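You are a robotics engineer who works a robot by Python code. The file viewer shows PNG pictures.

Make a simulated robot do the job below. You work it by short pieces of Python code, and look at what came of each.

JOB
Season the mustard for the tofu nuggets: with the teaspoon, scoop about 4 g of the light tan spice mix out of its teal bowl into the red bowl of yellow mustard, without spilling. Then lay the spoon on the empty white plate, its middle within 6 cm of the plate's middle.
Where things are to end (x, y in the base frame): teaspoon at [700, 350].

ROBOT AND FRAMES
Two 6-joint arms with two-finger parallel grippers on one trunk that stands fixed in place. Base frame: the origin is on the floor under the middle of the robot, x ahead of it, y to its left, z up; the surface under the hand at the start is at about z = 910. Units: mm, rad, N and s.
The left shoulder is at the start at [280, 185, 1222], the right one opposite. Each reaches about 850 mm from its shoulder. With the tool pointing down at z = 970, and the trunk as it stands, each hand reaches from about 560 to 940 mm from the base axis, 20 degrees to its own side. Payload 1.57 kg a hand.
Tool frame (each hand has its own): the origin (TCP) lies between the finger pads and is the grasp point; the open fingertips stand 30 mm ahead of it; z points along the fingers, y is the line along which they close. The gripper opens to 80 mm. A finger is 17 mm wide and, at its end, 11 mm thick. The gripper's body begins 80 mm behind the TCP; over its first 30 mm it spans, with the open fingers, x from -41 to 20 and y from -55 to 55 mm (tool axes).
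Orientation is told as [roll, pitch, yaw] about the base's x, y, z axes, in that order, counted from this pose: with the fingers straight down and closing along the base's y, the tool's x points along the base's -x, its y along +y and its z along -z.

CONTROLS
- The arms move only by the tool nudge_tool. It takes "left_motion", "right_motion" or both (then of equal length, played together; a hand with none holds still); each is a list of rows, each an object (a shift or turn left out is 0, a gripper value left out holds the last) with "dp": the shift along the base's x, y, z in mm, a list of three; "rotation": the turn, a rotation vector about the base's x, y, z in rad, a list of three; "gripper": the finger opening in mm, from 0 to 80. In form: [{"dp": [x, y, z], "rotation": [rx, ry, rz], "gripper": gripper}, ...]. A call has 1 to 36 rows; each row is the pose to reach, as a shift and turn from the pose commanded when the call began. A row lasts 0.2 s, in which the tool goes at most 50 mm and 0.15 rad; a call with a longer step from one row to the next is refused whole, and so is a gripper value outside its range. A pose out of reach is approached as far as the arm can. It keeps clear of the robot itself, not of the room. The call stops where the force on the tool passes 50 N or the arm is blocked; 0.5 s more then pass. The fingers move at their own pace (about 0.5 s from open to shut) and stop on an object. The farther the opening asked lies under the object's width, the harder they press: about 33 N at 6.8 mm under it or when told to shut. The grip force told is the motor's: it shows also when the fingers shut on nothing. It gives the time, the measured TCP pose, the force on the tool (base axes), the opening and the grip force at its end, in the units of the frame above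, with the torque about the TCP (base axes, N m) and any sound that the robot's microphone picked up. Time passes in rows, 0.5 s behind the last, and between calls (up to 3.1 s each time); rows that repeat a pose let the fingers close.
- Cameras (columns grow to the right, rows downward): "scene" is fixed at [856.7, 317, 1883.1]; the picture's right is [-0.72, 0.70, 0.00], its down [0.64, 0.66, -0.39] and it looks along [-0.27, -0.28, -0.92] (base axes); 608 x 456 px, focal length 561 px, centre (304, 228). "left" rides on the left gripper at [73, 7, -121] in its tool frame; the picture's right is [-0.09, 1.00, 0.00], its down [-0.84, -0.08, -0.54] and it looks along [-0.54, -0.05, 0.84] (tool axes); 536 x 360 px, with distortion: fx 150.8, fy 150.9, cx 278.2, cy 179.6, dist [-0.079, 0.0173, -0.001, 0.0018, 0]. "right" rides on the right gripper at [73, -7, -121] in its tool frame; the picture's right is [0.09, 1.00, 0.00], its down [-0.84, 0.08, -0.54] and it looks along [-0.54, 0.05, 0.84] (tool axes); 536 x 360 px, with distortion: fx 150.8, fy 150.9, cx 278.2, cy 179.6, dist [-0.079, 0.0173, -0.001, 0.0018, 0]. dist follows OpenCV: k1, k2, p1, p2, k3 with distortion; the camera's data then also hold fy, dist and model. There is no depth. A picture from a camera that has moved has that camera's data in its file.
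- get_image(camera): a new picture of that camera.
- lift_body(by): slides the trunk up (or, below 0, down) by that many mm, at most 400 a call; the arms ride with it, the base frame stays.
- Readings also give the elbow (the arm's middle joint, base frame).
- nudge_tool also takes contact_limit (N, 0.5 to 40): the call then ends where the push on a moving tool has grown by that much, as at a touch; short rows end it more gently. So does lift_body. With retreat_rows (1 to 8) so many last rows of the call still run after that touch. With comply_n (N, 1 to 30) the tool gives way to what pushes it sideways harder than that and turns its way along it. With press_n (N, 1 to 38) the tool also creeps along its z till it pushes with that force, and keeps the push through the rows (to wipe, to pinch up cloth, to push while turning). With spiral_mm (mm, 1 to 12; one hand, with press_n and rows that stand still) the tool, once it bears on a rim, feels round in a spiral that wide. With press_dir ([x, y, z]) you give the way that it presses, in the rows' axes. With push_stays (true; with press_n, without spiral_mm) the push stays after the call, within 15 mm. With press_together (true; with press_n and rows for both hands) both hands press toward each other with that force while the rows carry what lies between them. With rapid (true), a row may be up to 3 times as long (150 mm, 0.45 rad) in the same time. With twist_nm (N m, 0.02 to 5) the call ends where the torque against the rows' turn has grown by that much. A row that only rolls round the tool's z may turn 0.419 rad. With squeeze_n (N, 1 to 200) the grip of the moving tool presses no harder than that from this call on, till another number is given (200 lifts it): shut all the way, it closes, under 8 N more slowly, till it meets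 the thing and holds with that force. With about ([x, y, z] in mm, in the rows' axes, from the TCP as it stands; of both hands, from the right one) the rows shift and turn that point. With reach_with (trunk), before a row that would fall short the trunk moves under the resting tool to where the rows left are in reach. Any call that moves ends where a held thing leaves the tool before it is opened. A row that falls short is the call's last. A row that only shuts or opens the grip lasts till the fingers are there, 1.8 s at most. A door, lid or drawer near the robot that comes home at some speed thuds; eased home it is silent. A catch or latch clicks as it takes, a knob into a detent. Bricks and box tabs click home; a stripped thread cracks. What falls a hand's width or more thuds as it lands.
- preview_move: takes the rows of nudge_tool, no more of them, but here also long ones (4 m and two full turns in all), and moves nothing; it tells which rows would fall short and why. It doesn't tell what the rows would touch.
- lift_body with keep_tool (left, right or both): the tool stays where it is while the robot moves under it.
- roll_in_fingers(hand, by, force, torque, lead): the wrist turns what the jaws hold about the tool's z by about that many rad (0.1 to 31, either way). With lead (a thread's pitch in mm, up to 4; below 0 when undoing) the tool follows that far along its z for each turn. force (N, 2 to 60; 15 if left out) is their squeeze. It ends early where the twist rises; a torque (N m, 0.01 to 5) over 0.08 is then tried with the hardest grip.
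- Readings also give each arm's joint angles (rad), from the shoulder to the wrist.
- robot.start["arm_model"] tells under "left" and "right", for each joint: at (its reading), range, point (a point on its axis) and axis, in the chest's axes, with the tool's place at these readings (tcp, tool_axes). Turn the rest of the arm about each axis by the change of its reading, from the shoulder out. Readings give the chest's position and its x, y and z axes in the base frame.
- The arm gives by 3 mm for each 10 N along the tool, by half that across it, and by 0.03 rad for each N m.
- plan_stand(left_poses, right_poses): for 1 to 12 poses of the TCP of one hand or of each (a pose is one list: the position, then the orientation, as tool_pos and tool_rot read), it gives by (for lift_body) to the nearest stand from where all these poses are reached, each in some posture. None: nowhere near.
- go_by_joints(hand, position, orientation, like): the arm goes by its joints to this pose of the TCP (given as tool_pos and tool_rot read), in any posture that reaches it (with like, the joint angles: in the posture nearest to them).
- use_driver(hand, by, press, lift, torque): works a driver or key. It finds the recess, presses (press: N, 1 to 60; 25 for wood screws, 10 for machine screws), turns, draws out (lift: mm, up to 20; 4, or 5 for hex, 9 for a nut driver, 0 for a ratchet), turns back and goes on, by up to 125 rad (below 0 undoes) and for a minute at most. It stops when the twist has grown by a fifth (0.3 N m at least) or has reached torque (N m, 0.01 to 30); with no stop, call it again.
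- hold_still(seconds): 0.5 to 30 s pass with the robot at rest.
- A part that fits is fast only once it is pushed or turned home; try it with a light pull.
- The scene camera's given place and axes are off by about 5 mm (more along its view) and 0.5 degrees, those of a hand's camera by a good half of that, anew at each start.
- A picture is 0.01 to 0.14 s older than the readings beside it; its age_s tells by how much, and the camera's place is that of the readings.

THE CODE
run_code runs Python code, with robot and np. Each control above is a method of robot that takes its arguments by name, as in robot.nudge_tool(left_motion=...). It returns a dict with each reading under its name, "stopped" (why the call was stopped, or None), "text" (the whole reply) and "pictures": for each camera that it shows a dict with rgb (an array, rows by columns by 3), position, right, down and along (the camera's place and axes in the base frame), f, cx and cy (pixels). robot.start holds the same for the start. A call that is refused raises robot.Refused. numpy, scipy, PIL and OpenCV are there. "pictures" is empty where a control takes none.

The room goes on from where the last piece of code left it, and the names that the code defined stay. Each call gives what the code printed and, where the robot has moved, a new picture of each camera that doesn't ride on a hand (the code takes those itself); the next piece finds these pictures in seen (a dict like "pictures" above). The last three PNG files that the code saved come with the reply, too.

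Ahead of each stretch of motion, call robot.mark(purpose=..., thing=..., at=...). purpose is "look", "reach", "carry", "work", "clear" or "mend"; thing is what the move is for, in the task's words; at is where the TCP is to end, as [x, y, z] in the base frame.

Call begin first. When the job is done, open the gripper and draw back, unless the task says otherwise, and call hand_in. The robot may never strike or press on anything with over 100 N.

Request:
begin()

```text
The code runs in /workdir/runs/start0.
t: 0.0
left_tool_pos: [540.3, 259.5, 1213.6]
left_tool_rot: [0.0, 0.001, 0.001]
left_wrist_force: [0.4, 0.3, -0.3]
left_wrist_torque: [-0.01, -0.02, -0.01]
left_finger_gap: 79.8
left_finger_force: 0.0
left_joint angles: [0.278, -0.106, 0.0, 2.196, 0.0, 1.052, -0.278]
left_elbow: [281.4, 185.9, 1551.6]
right_tool_pos: [583.8, -172.2, 1231.3]
right_tool_rot: [-0.001, 0.002, 0.0]
right_wrist_force: [0.4, -0.1, 0.6]
right_wrist_torque: [-0.01, 0.01, -0.01]
right_finger_gap: 80.1
right_finger_force: 0.0
right_joint angles: [-0.038, -0.028, 0.0, 2.047, 0.0, 1.122, 0.038]
right_elbow: [307.7, -183.7, 1549.6]
trunk travel left (down, up): [-817.0, 173.0]
chest position: [280.3, -0.3, 1222.8]
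chest axes: [[1.0, 0.0004, -0.0001], [-0.0004, 1.0, 0.0], [0.0001, 0.0, 1.0]]
at 0 s; pictures: scene
```

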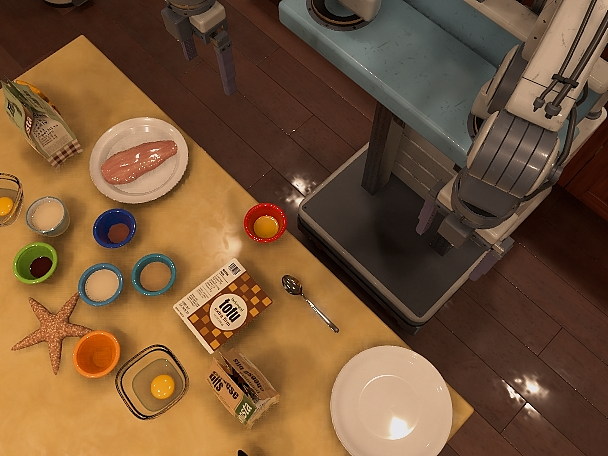

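```python
from PIL import Image
import cv2, json
print(robot.start.keys())
p=robot.start['pictures']['scene']
print({k:v for k,v in p.items() if k!='rgb'})
Image.fromarray(p['rgb']).resize((1824,1368),Image.LANCZOS).save('s.png')
for c in ['left','right']:
    r=robot.get_image(camera=c)
    q=r['pictures'][c]
    print({k:v for k,v in q.items() if k!='rgb'})
    Image.fromarray(q['rgb']).resize((1608,1080),Image.LANCZOS).save(c+'.png')
print(robot.start['arm_model'])
```

```text
dict_keys(['stopped', 'text', 't', 'left_tool_pos', 'left_tool_rot', 'left_wrist_force', 'left_wrist_torque', 'left_finger_gap', 'left_finger_force', 'left_joint angles', 'left_elbow', 'right_tool_pos', 'right_tool_rot', 'right_wrist_force', 'right_wrist_torque', 'right_finger_gap', 'right_finger_force', 'right_joint angles', 'right_elbow', 'trunk travel left (down, up)', 'chest position', 'chest axes', 'pictures', 'arm_model'])
{'position': array([ 856.7,  317. , 1883.1]), 'right': array([-0.7164,  0.6977,  0.    ]), 'down': array([ 0.6415,  0.6587, -0.3932]), 'along': array([-0.2743, -0.2817, -0.9195]), 'f': 561.4, 'cx': 304.0, 'cy': 228.0, 'age_s': 0.07}
{'position': array([ 468.3,  266.4, 1334.9]), 'right': array([9.140e-02, 9.958e-01, 1.000e-04]), 'down': array([ 0.8358, -0.0768,  0.5436]), 'along': array([ 0.5413, -0.0496, -0.8393]), 'f': 150.8, 'cx': 278.2, 'cy': 179.6, 'fy': 150.9, 'dist': array([-0.079 ,  0.0173, -0.001 ,  0.0018,  0.    ]), 'model': 'radial', 'age_s': 0.034}
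{'position': array([ 510.7, -180.8, 1354.1]), 'right': array([-9.180e-02,  9.958e-01, -9.000e-04]), 'down': array([0.8373, 0.0777, 0.5413]), 'along': array([ 0.539 ,  0.0489, -0.8409]), 'f': 150.8, 'cx': 278.2, 'cy': 179.6, 'fy': 150.9, 'dist': array([-0.079 ,  0.0173, -0.001 ,  0.0018,  0.    ]), 'model': 'radial', 'age_s': 0.045}
{'left': {'at': [0.27716, -0.10664, 0.0, 2.19597, -0.00017, 1.05226, -0.27663], 'range': [[-1.95477, 1.95477], [-0.31416, 2.70526], [0.0, 0.0], [0.03491, 2.56563], [-2.86234, 2.86234], [-2.00713, 2.00713], [-3.00197, 3.00197]], 'point': [[-0.1, 185.0, -99.9], [-0.1, 185.0, 0.1], [-10.2, 182.1, 98.1], [0.2, 185.1, 330.6], [95.0, 212.0, 315.2], [260.6, 259.1, 217.0], [260.6, 259.1, 147.0]], 'axis': [[-0.0001, 0.0, 1.0], [-0.2736, 0.9618, 0.0], [0.0, 0.0, 0.0], [-0.2736, 0.9618, 0.0], [-0.8354, -0.2376, 0.4956], [-0.2736, 0.9619, 0.0001], [0.0, -0.0001, 1.0]], 'slides': [False, False, False, False, False, False, False], 'tcp': [260.6, 259.2, -8.0], 'tool_axes': [[-1.0, -0.0004, 0.0], [-0.0004, 1.0, 0.0001], [0.0, 0.0001, -1.0]]}, 'right': {'at': [-0.03892, -0.0288, 0.0, 2.04814, 0.0, 1.12207, 0.03857], 'range': [[-1.95477, 1.95477], [-0.31416, 2.70526], [0.0, 0.0], [0.03491, 2.56563], [-2.86234, 2.86234], [-2.00713, 2.00713], [-3.00197, 3.00197]], 'point': [[-0.1, -185.0, -99.9], [-0.1, -185.0, 0.1], [-2.9, -185.1, 98.7], [25.9, -184.0, 329.6], [125.2, -180.1, 321.1], [303.7, -173.2, 235.2], [303.7, -173.2, 165.2]], 'axis': [[0.0001, 0.0, -1.0], [-0.039, 0.9992, 0.0], [0.0, 0.0, 0.0], [-0.039, 0.9992, 0.0], [0.9004, 0.0351, -0.4336], [-0.039, 0.9992, -0.0001], [0.0001, -0.0001, -1.0]], 'slides': [False, False, False, False, False, False, False], 'tcp': [303.7, -173.2, 10.2], 'tool_axes': [[-1.0, -0.0004, -0.0001], [-0.0004, 1.0, -0.0001], [0.0001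, -0.0001, -1.0]]}}
at 0 s; pictures: s.png, left.png, right.png
```

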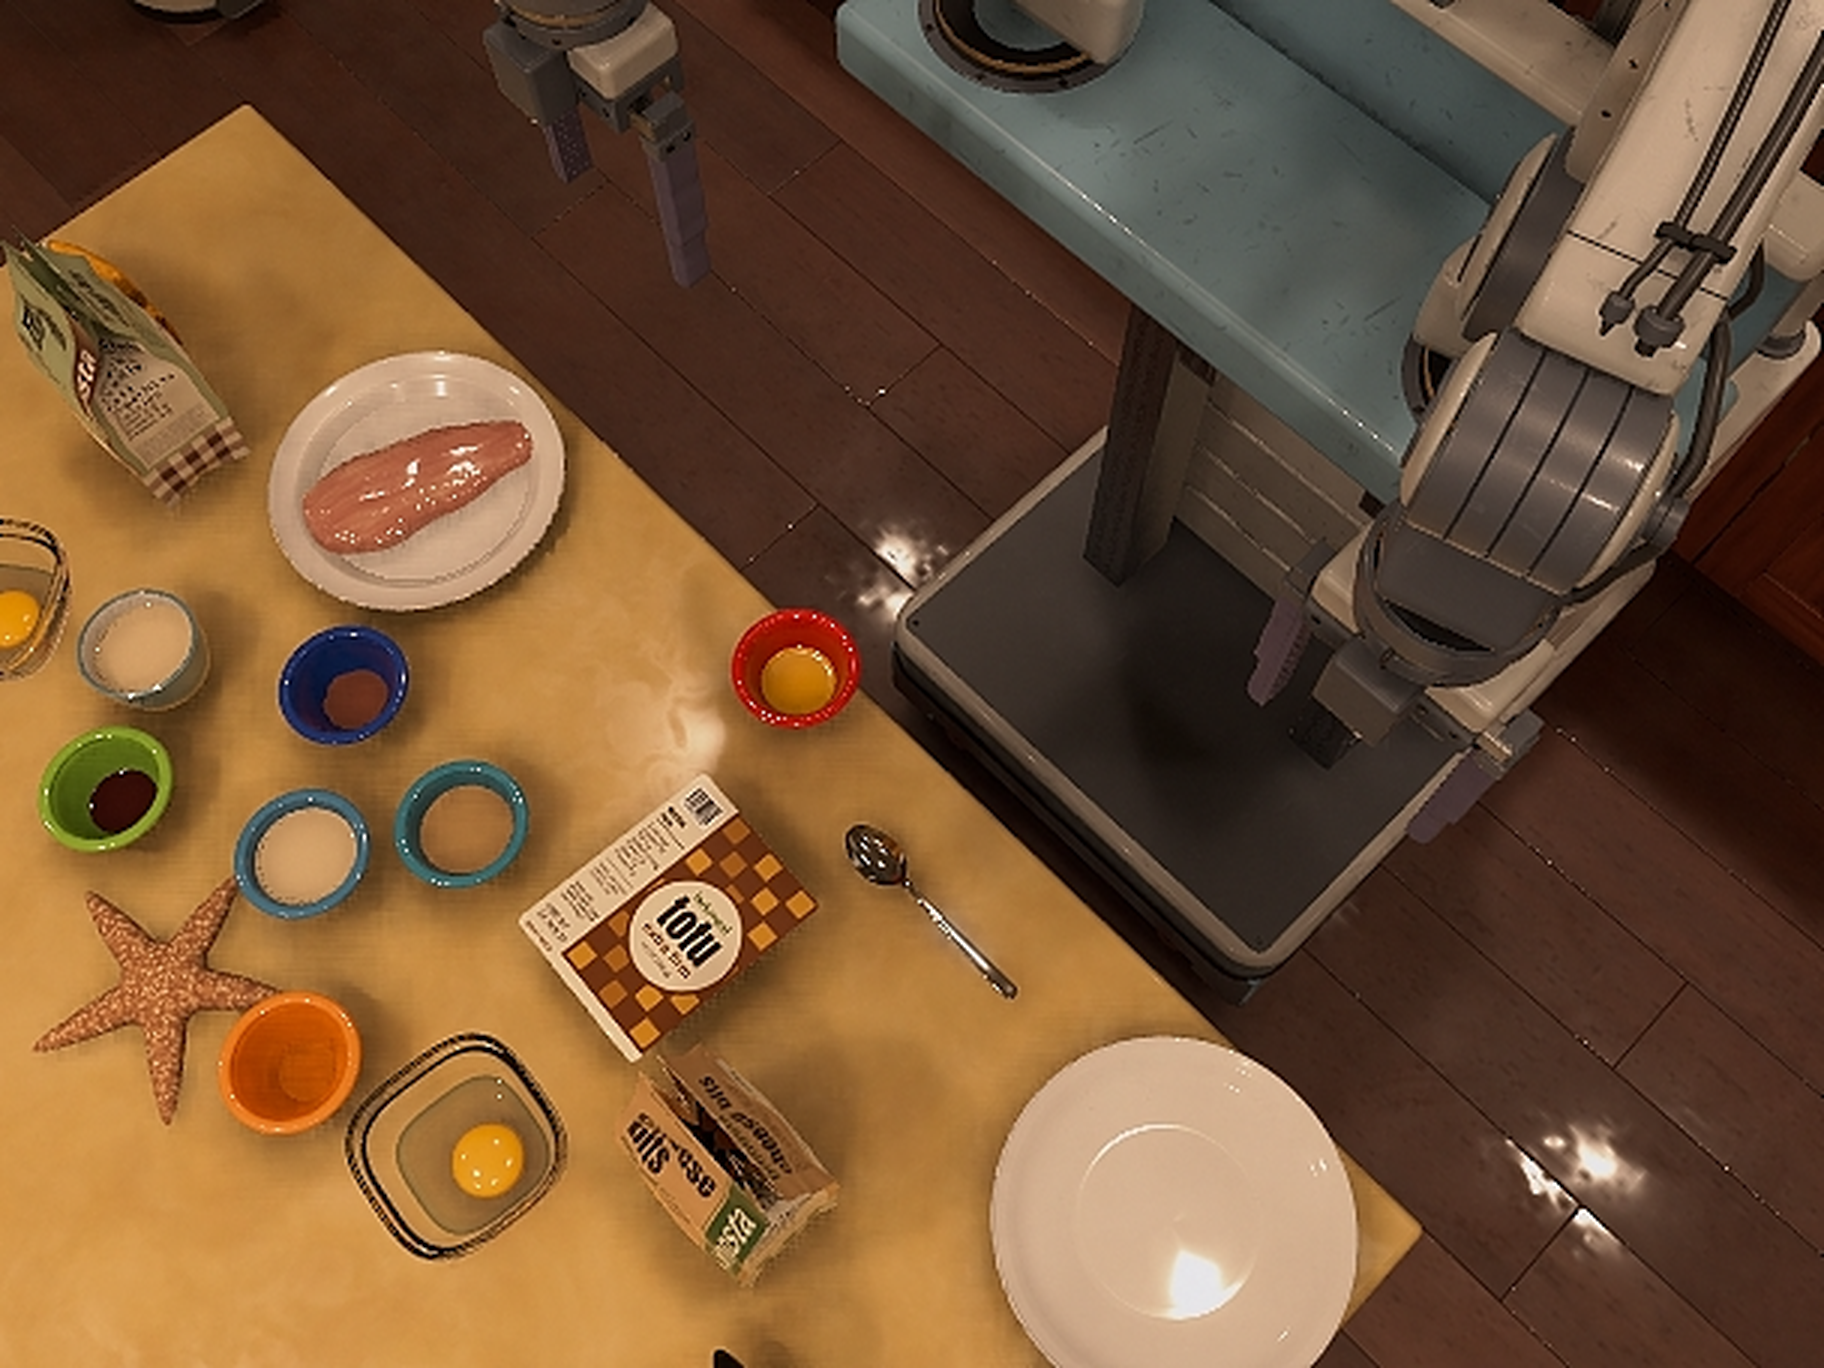

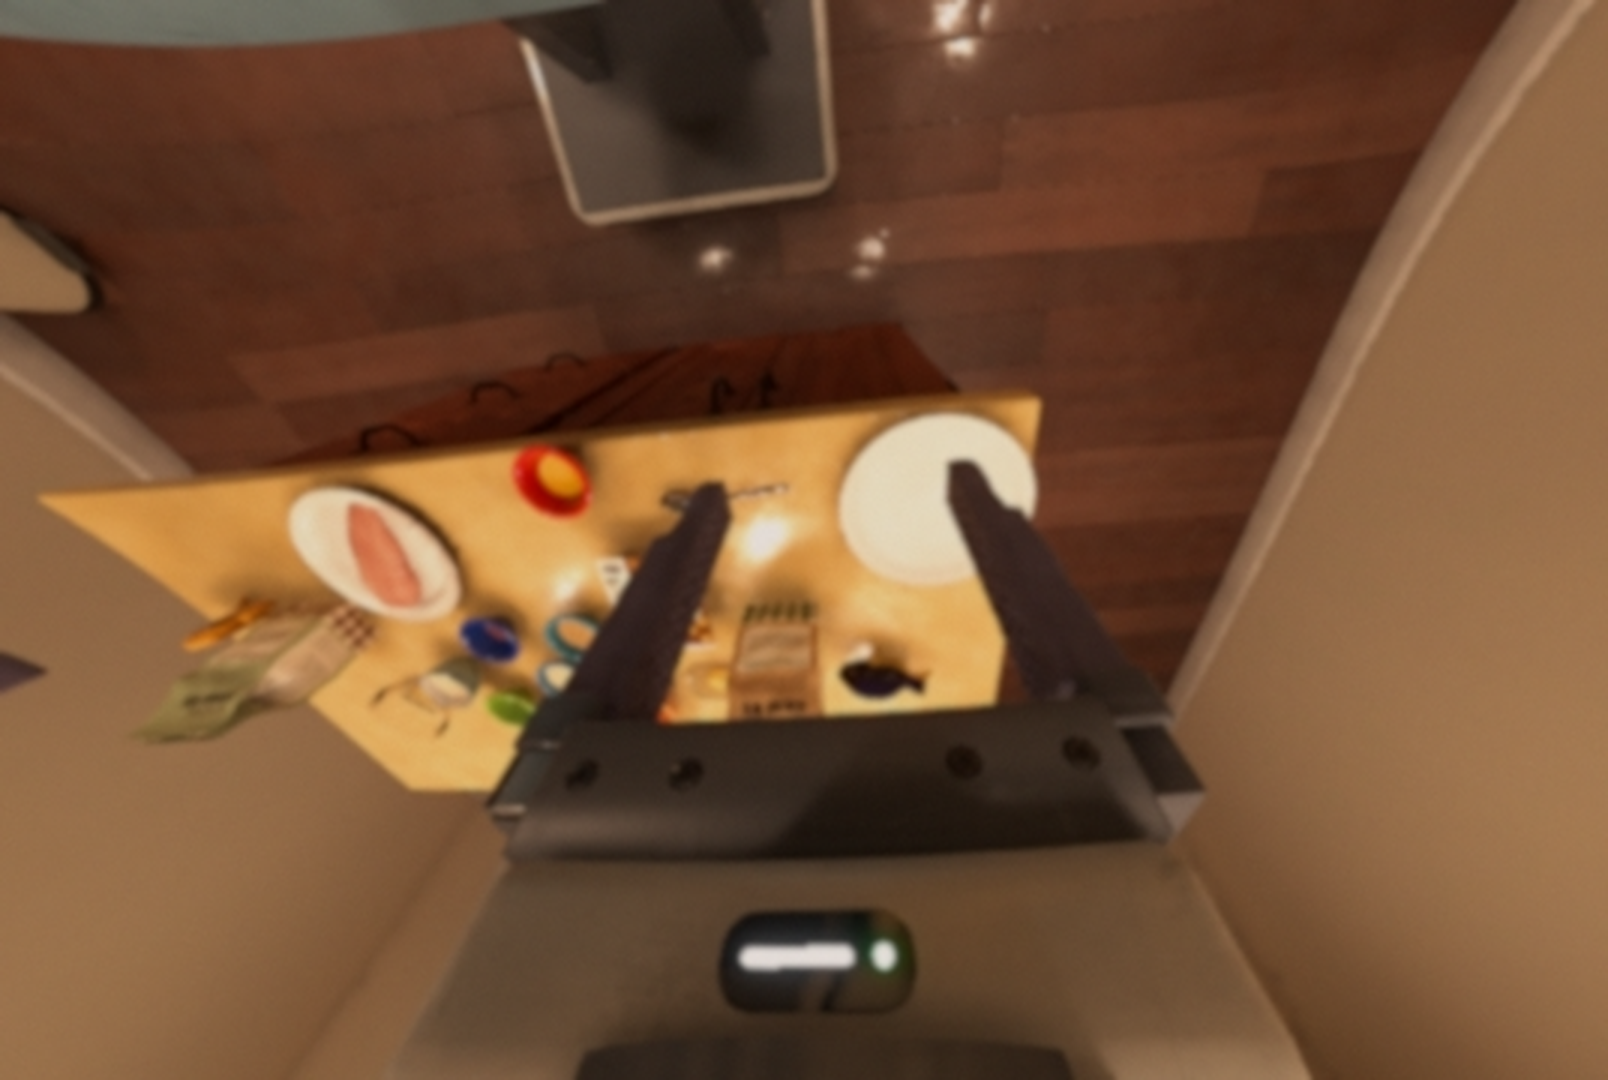

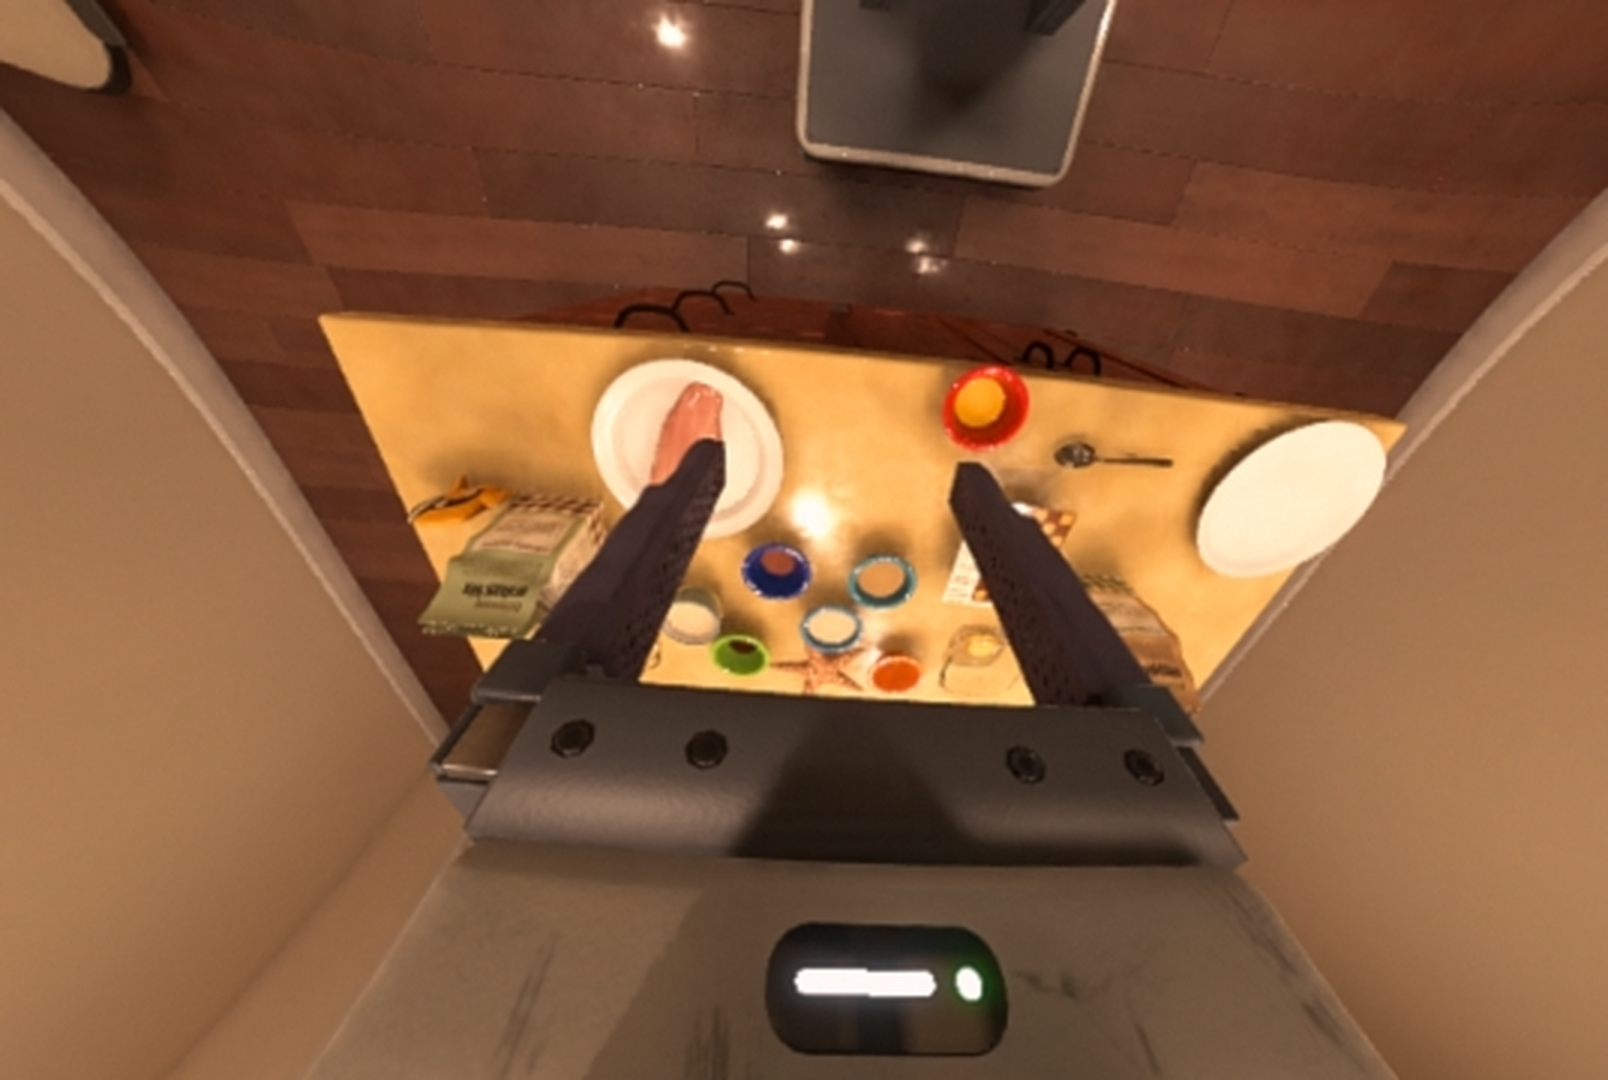

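```python
from scipy.spatial.transform import Rotation as Rot
S0=robot.start['pictures']['scene']
L0=robot.get_image(camera='left')['pictures']['left']
R0=robot.get_image(camera='right')['pictures']['right']
def ray(c,u,v):
    if 'dist' in c:
        K=np.array([[c['f'],0,c['cx']],[0,c['fy'],c['cy']],[0,0,1]])
        x,y=cv2.undistortPointsIter(np.array([[[u,v]]],float),K,np.array(c['dist'],float),None,None,(3,100,1e-9))[0,0]
    else:
        x=(u-c['cx'])/c['f'];y=(v-c['cy'])/c['f']
    d=c['along']+x*c['right']+y*c['down']
    return np.array(c['position'],float),d/np.linalg.norm(d)
def hit(c,u,v,z):
    o,d=ray(c,u,v);return o+d*(z-o[2])/d[2]
def proj(c,P):
    P=np.atleast_2d(np.array(P,float))-c['position']
    X=np.c_[P@c['right'],P@c['down'],P@c['along']]
    if 'dist' in c:
        K=np.array([[c['f'],0,c['cx']],[0,c['fy'],c['cy']],[0,0,1]])
        return cv2.projectPoints(X,np.zeros(3),np.zeros(3),K,np.array(c['dist'],float))[0][:,0]
    return np.c_[c['cx']+c['f']*X[:,0]/X[:,2],c['cy']+c['f']*X[:,1]/X[:,2]]
def tri(*rs):
    A=np.zeros((3,3));b=np.zeros(3)
    for o,d in rs:
        M=np.eye(3)-np.outer(d,d);A+=M;b+=M@o
    P=np.linalg.solve(A,b)
    return P,[round(float(np.linalg.norm(np.cross(P-o,d))),1) for o,d in rs]
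def crop(c,u0,v0,u1,v1,s,name=None,img=None):
    im=Image.fromarray(c['rgb'] if img is None else img).crop((u0,v0,u1,v1)).resize(((u1-u0)*s,(v1-v0)*s),Image.BICUBIC)
    if name: im.save(name)
    return im
def avg(cam,n=6):
    ps=[robot.get_image(camera=cam)['pictures'][cam] for i in range(n)]
    q=dict(ps[-1]);q['rgb']=np.mean([p['rgb'].astype(float) for p in ps],0).round().astype(np.uint8);return q
S0=avg('scene');R0=avg('right');L0=avg('left')
crop(S0,270,260,350,340,12,'a.png')
crop(S0,120,190,300,310,8,'b.png')
crop(R0,270,110,410,215,10,'c.png')
print(robot.get_image(camera='scene')['text'])
```

```text
taken
at 0 s; pictures: a.png, b.png, c.png
```

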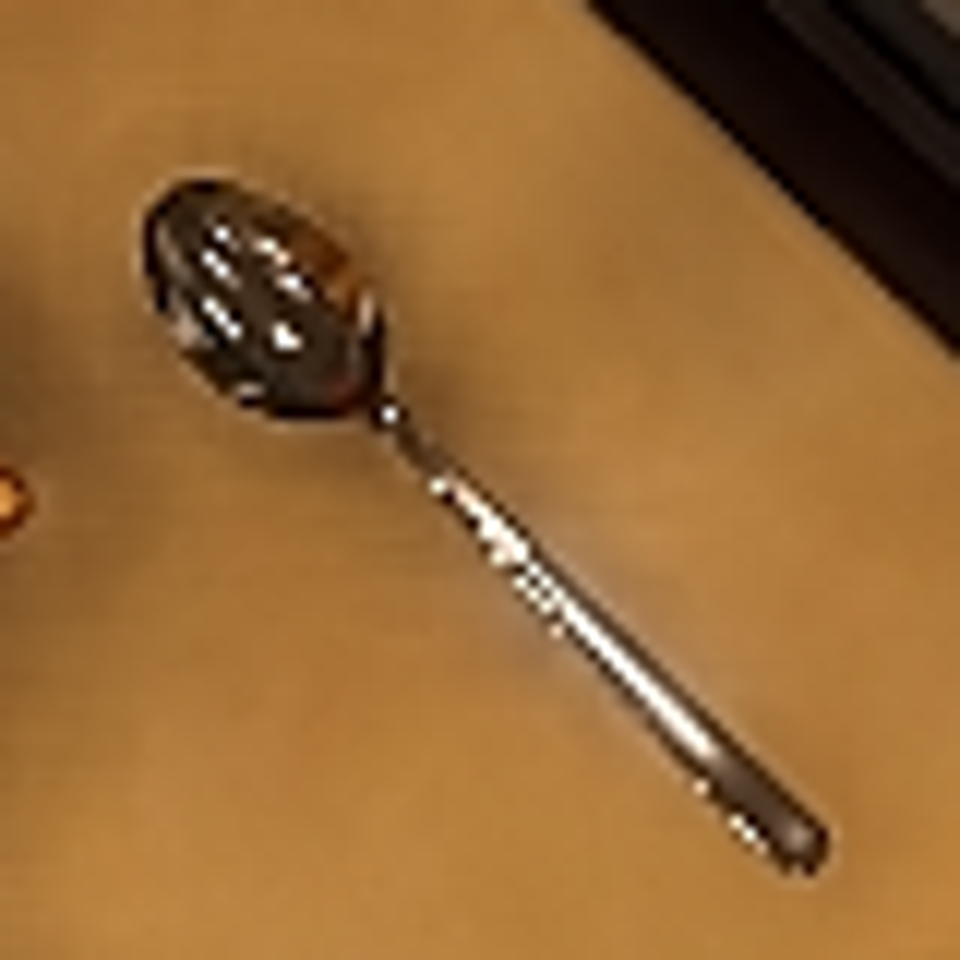

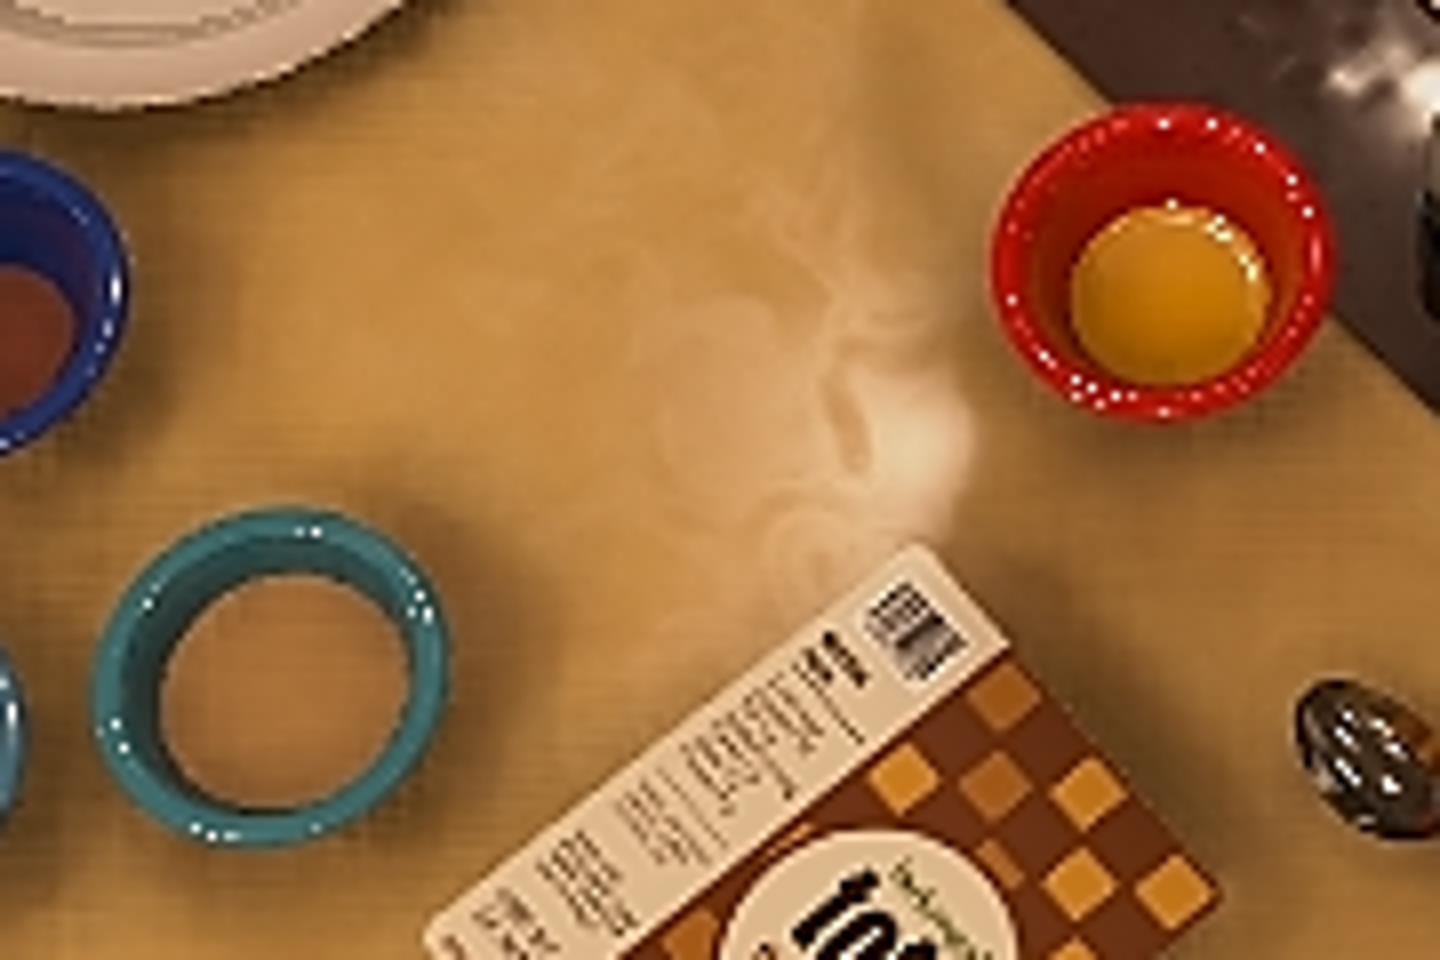

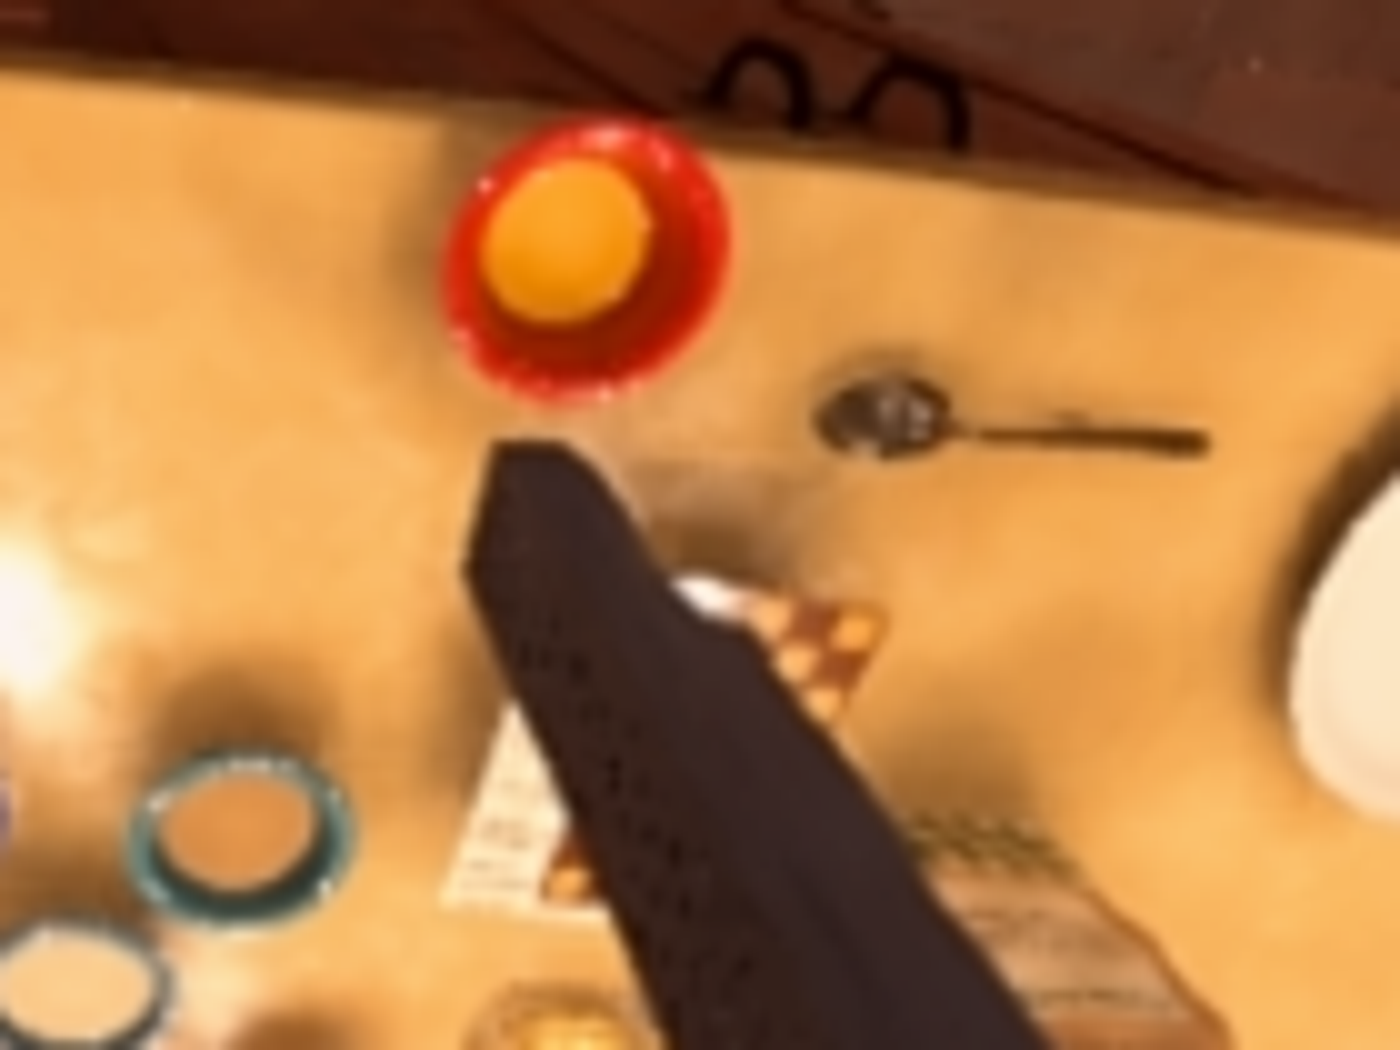

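```python
np.set_printoptions(precision=1,suppress=True)
a=lambda X,Y:(270+X/12,260+Y/12)
b=lambda X,Y:(120+X/8,190+Y/8)
c_=lambda X,Y:(270+X/10,110+Y/10)
print('tip',tri(ray(S0,*a(160,190)),ray(R0,*c_(812,418)),ray(L0,662/3,501/3)),hit(S0,*a(160,190),918))
print('end',tri(ray(S0,*a(818,866)),ray(R0,*c_(1211,443)),ray(L0,790/3,487/3)),hit(S0,*a(818,866),914))
print('neck',tri(ray(S0,*a(372,398)),ray(R0,*c_(952,428))),hit(S0,*a(372,398),918))
print('corner',tri(ray(S0,1422/3,1228/3),ray(R0,1406/3,427/3),ray(L0,1040/3,400/3)))
print('corner2',tri(ray(S0,246/3,103/3),ray(R0,320/3,318/3),ray(L0,40/3,497/3)))
print('red',tri(ray(S0,*b(1163,263)),ray(R0,*c_(586,262)),ray(L0,553/3,481/3)))
print('mustard',tri(ray(S0,*b(1170,297)),ray(R0,*c_(565,241))))
print('teal',tri(ray(S0,*b(271,679)),ray(R0,*c_(241,838))))
print('spice',tri(ray(S0,*b(286,695)),ray(R0,*c_(237,830))))
for z in [950,955,960,965]:
    for nm,pts in [('teal',[(92,690),(451,665),(290,506),(250,851)]),('red',[(991,265),(1335,260),(1165,102),(1160,423)])]:
        P=np.array([hit(S0,*b(*p),z) for p in pts]);print(nm,z,P.mean(0),np.linalg.norm(P[0]-P[1]),np.linalg.norm(P[2]-P[3]))
print('plate',hit(S0,1175/3,1220/3,925))
for p in [(708,775),(818,905),(635,1060),(520,917)]: print('tofu',hit(S0,p[0]/3,p[1]/3,950))
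print('tofu',tri(ray(S0,818/3,905/3),ray(R0,*c_(888,607))),tri(ray(S0,520/3,917/3),ray(R0,*c_(440,903))))
```

```text
tip (array([666.3,  63.9, 921.7]), [4.4, 3.5, 5.7]) [661.   62.5 918. ]
end (array([664.9, 201.8, 916.8]), [2.2, 4.2, 5.2]) [662.5 202.7 914. ]
neck (array([662.7, 107.7, 920.6]), [1.7, 1.7]) [660.7 108.  918. ]
corner (array([597.2, 447.1, 914.1]), [3.8, 3.6, 5.1])
corner2 (array([ 597. , -658.2,  911.6]), [4.1, 8.7, 10.6])
red (array([622.7, -28.2, 942.3]), [3.1, 3.9, 6.0])
mustard (array([619.4, -29.6, 918.9]), [1.2, 1.2])
teal (array([828.9, -94.6, 938.6]), [2.0, 2.0])
spice (array([829.6, -93.9, 931.5]), [3.7, 3.7])
teal 950 [827.8 -88.4 950. ] 77.94004540907854 79.06487919919563
red 950 [621.2 -25.4 950. ] 78.01232121297839 79.53601948669804
teal 955 [827.9 -86.2 955. ] 77.52240504143803 78.64121142940031
red 955 [622.5 -23.5 955. ] 77.59429355670902 79.10982711992763
teal 960 [828.1 -84.  960. ] 77.10476467379745 78.217543659605
red 960 [623.8 -21.7 960. ] 77.17626590043972 78.68363475315714
teal 965 [828.3 -81.8 965. ] 76.68712430615695 77.79387588980968
red 965 [625.  -19.9 965. ] 76.75823824417051 78.2574423863867
plate [689.8 350.8 925. ]
tofu [705.1 -10.9 950. ]
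tofu [712.4  92.  950. ]
tofu [844.4  86.  950. ]
tofu [838.7 -21.2 950. ]
tofu (array([713.1,  91.3, 949.6]), [0.9, 0.9]) (array([840.5, -22.9, 951.6]), [2.9, 2.9])
at 0 s; pictures: none, as the robot has not moved
```

```python
from scipy.optimize import least_squares
from scipy.spatial.transform import Slerp
AM=robot.start['arm_model']['left'];CH=np.array(robot.start['chest position'])
def fk(q,full=False):
    R=np.eye(3);t=np.zeros(3);pts=[]
    for i in range(7):
        p=np.array(AM['point'][i]);pts.append(R@p+t+CH)
        ax=np.array(AM['axis'][i])
        if np.linalg.norm(ax)<.5: continue
        Ri=Rot.from_rotvec(ax/np.linalg.norm(ax)*(q[i]-AM['at'][i])).as_matrix()
        t=t+R@(p-Ri@p);R=R@Ri
    P=R@np.array(AM['tcp'])+t+CH;M=R@np.array(AM['tool_axes']).T
    return (P,M,pts) if full else (P,M)
def ik(P,M,q0):
    idx=[0,1,3,4,5,6]
    def f(x):
        q=np.zeros(7);q[idx]=x;p,m=fk(q)
        return np.r_[p-P,200*Rot.from_matrix(m@M.T).as_rotvec(),0.01*(x-np.array(q0)[idx])]
    s=least_squares(f,np.array(q0)[idx]);q=np.zeros(7);q[idx]=s.x
    return q,np.linalg.norm(s.fun[:6])
D=np.radians
RB=np.diag([-1.,1,-1])
def Rtool(h,t):
    hv=np.array([np.cos(D(h)),np.sin(D(h)),0]);ez=np.array([0,0,1.])
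    z=np.sin(D(t))*hv-np.cos(D(t))*ez;x=np.cos(D(t))*hv+np.sin(D(t))*ez
    return np.c_[x,np.cross(z,x),z]
def Rsp(h,dip=0,roll=0): # spoon frame: x toward the tip, z up out of its bowl
    return Rot.from_euler('ZYX',[h,dip,roll],degrees=True).as_matrix()
def pose(r): return np.array(r['left_tool_pos'],float),Rot.from_euler('xyz',r['left_tool_rot']).as_matrix()@RB
np.set_printoptions(precision=2,suppress=True)
for TG in [35,42]:
    Rg=Rtool(-90,TG);Pg=np.array([663,165,916])-30*Rg[:,2]
    Cs=np.array([663,86,920.]);Rs0=Rsp(-90)
    def tool_of(C,Rs): return C+Rs@Rs0.T@(Pg-Cs),Rs@Rs0.T@Rg
    q=np.array(robot.start['left_joint angles']);P0,M0=pose(robot.start)
    for nm,C,A in [('grasp',Cs,(-90,0,0)),('over',[828,-90,1000],(-55,40,0)),('dip',[825,-86,935],(-55,55,0)),('level',[828,-90,965],(-55,0,0)),('red',[622,-27,970],(-80,0,0)),('pour',[622,-27,962],(-70,45,-45)),('pour2',[622,-27,962],(-65,45,-90)),('plate',[695,305,925],(-80,0,0))]:
        P,M=tool_of(np.array(C,float),Rsp(*A))
        sl=Slerp([0,1],Rot.from_matrix([M0,M]))
        for s in np.linspace(0,1,8)[1:]: q,e=ik(P0+(P-P0)*s,sl(s).as_matrix(),q)
        P0,M0=P,M
        print(TG,nm,q,round(e,1),'wrist',fk(q,True)[2][5].round(),'cam',(P+M@[73,7,-121]).round())
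print(robot.start['left_wrist_force'],robot.get_image(camera='left').keys())
print('bag top',tri(ray(S0,640/3,1075/3),ray(R0,1195/3,712/3)),[hit(S0,u/3,v/3,1060) for u,v in [(645,1075),(790,1225)]],[hit(S0,u/3,v/3,910) for u,v in [(835,1190),(750,1285)]])
```

```text
35 grasp [0.32 0.92 0.   1.92 0.92 0.75 0.42] 0.0 wrist [ 663.  311. 1125.] cam [ 656.  192. 1082.]
35 over [-0.43  0.98  0.    0.96 -0.05  1.27  2.63] 0.0 wrist [ 805.  -56. 1302.] cam [ 835. -113. 1192.]
35 dip [-0.49  1.44  0.    0.23 -0.16  1.74  2.66] 12.7 wrist [ 830. -109. 1240.] cam [ 860. -149. 1114.]
35 level [-0.21  2.33  0.   -1.39  0.4   1.71  2.55] 0.0 wrist [ 699.   95. 1170.] cam [ 762.   -7. 1127.]
35 red [ 0.03  2.58  0.   -1.89  0.77  2.19  2.26] 0.0 wrist [ 583.  195. 1175.] cam [ 597.   76. 1132.]
35 pour [-0.23  2.13  0.   -1.2   0.72  2.65  3.25] 0.0 wrist [ 739.   76. 1224.] cam [ 728.    1. 1121.]
35 pour2 [ 0.04  2.34  0.   -1.2   1.4   2.37  4.03] 0.0 wrist [ 740.  204. 1121.] cam [ 739.  105. 1042.]
35 plate [ 0.74  2.2   0.   -0.96  0.62  2.16  1.3 ] 0.0 wrist [ 656.  527. 1130.] cam [ 670.  408. 1087.]
42 grasp [0.38 0.99 0.   1.86 0.95 0.87 0.36] 0.0 wrist [ 663.  336. 1105.] cam [ 656.  212. 1077.]
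42 over [-0.4   0.88  0.    1.17  0.02  1.06  2.57] 0.0 wrist [ 787.  -31. 1303.] cam [ 825.  -98. 1201.]
42 dip [-0.47  1.28  0.    0.54 -0.11  1.52  2.67] 0.0 wrist [ 830.  -93. 1246.] cam [ 852. -136. 1128.]
42 level [-0.17  0.86  0.    1.91  1.92  0.53  0.53] 0.0 wrist [ 685.  115. 1150.] cam [ 750.    9. 1122.]
42 red [0.11 0.73 0.   2.34 1.56 0.73 0.1 ] 0.0 wrist [ 579.  219. 1156.] cam [ 593.   96. 1127.]
42 pour [-0.2   0.72  0.    1.78  0.41  1.11  2.4 ] 0.0 wrist [ 717.   97. 1231.] cam [ 719.   16. 1133.]
42 pour2 [0.06 0.93 0.   1.79 0.82 1.35 2.55] 0.0 wrist [ 715.  211. 1138.] cam [ 729.  116. 1056.]
42 plate [0.78 1.17 0.   1.32 0.63 1.2  0.57] 0.0 wrist [ 652.  551. 1110.] cam [ 666.  428. 1082.]
[0.4, 0.3, -0.3] dict_keys(['stopped', 'text', 'taken', 'pictures'])
bag top (array([ 830.87,  150.26, 1122.98]), [23.5, 23.5]) [array([ 847.09,  122.06, 1060.  ]), array([ 843.84,  222.04, 1060.  ])] [array([810.92, 208.5 , 910.  ]), array([878.3 , 212.55, 910.  ])]
at 0 s; pictures: none, as the robot has not moved
```

```python
last=robot.start
def rows_from(poses,grip=None):
    P0,M0=pose(last);rows=[]
    for i,(P,M) in enumerate(poses):
        r={'dp':[float(x) for x in P-P0],'rotation':[float(x) for x in Rot.from_matrix(M@M0.T).as_rotvec()]}
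        if grip is not None: r['gripper']=float(grip[i] if hasattr(grip,'__len__') else grip)
        rows.append(r)
    return rows
ease=lambda s:s*s*(3-2*s)
def line(P,M,n):
    P0,M0=pose(last);sl=Slerp([0,1],Rot.from_matrix([M0,M]))
    return [(P0+(P-P0)*ease(s),sl(ease(s)).as_matrix()) for s in np.linspace(0,1,n+1)[1:]]
def show(r):
    print({k:r[k] for k in r if k.startswith('left') or k in('stopped','t','chest position') or 'sound' in k})
def go(poses,grip=None,**kw):
    global last
    last=robot.nudge_tool(left_motion=rows_from(poses,grip),**kw);show(last);return last
TG=40
Rg=Rtool(-90,TG)
Ppre=np.array([663,170,965.])-30*Rg[:,2]
ps=line(Ppre,Rg,19);gr=[80-50*ease(s) for s in np.linspace(0,1,20)[1:]]
pv=robot.preview_move(left_motion=rows_from(ps,gr));print(pv['text'])
```

```text
every row is in reach
at 0 s; pictures: scene
```

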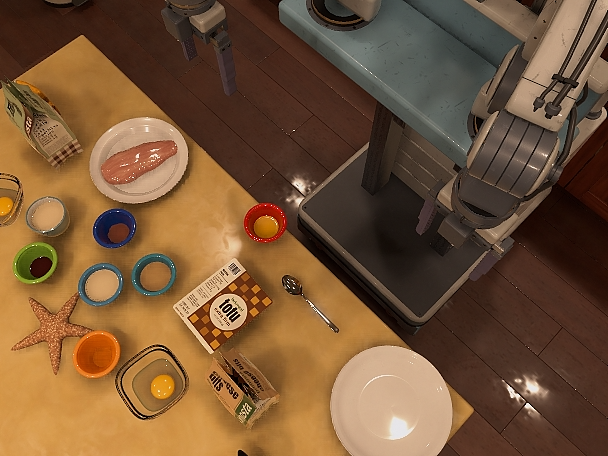

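```python
robot.mark(purpose='reach',thing='teaspoon',at=[663,189,940])
go(ps,gr)
S1=avg('scene');L1=avg('left');R1=avg('right');T1=pose(last)
crop(L1,130,30,400,240,6,'a.png')
crop(S1,260,240,400,370,9,'b.png')
crop(R1,330,120,430,190,12,'c.png')
```

```text
{'stopped': None, 't': 4.3, 'left_tool_pos': [662.9, 188.5, 987.6], 'left_tool_rot': [0.0, 0.697, 1.569], 'left_wrist_force': [-0.4, -0.1, -0.6], 'left_wrist_torque': [0.0, -0.02, 0.02], 'left_finger_gap': 29.8, 'left_finger_force': 0.1, 'left_joint angles': [0.368, 0.834, 0.0, 1.918, 0.869, 0.899, 0.469], 'left_elbow': [526.4, 279.4, 1417.5], "left joints allow a turn about the tool's z of": [3.491, -2.443], 'chest position': [280.3, -0.4, 1222.8]}
at 4 s; pictures: scene, a.png, b.png, c.png
```

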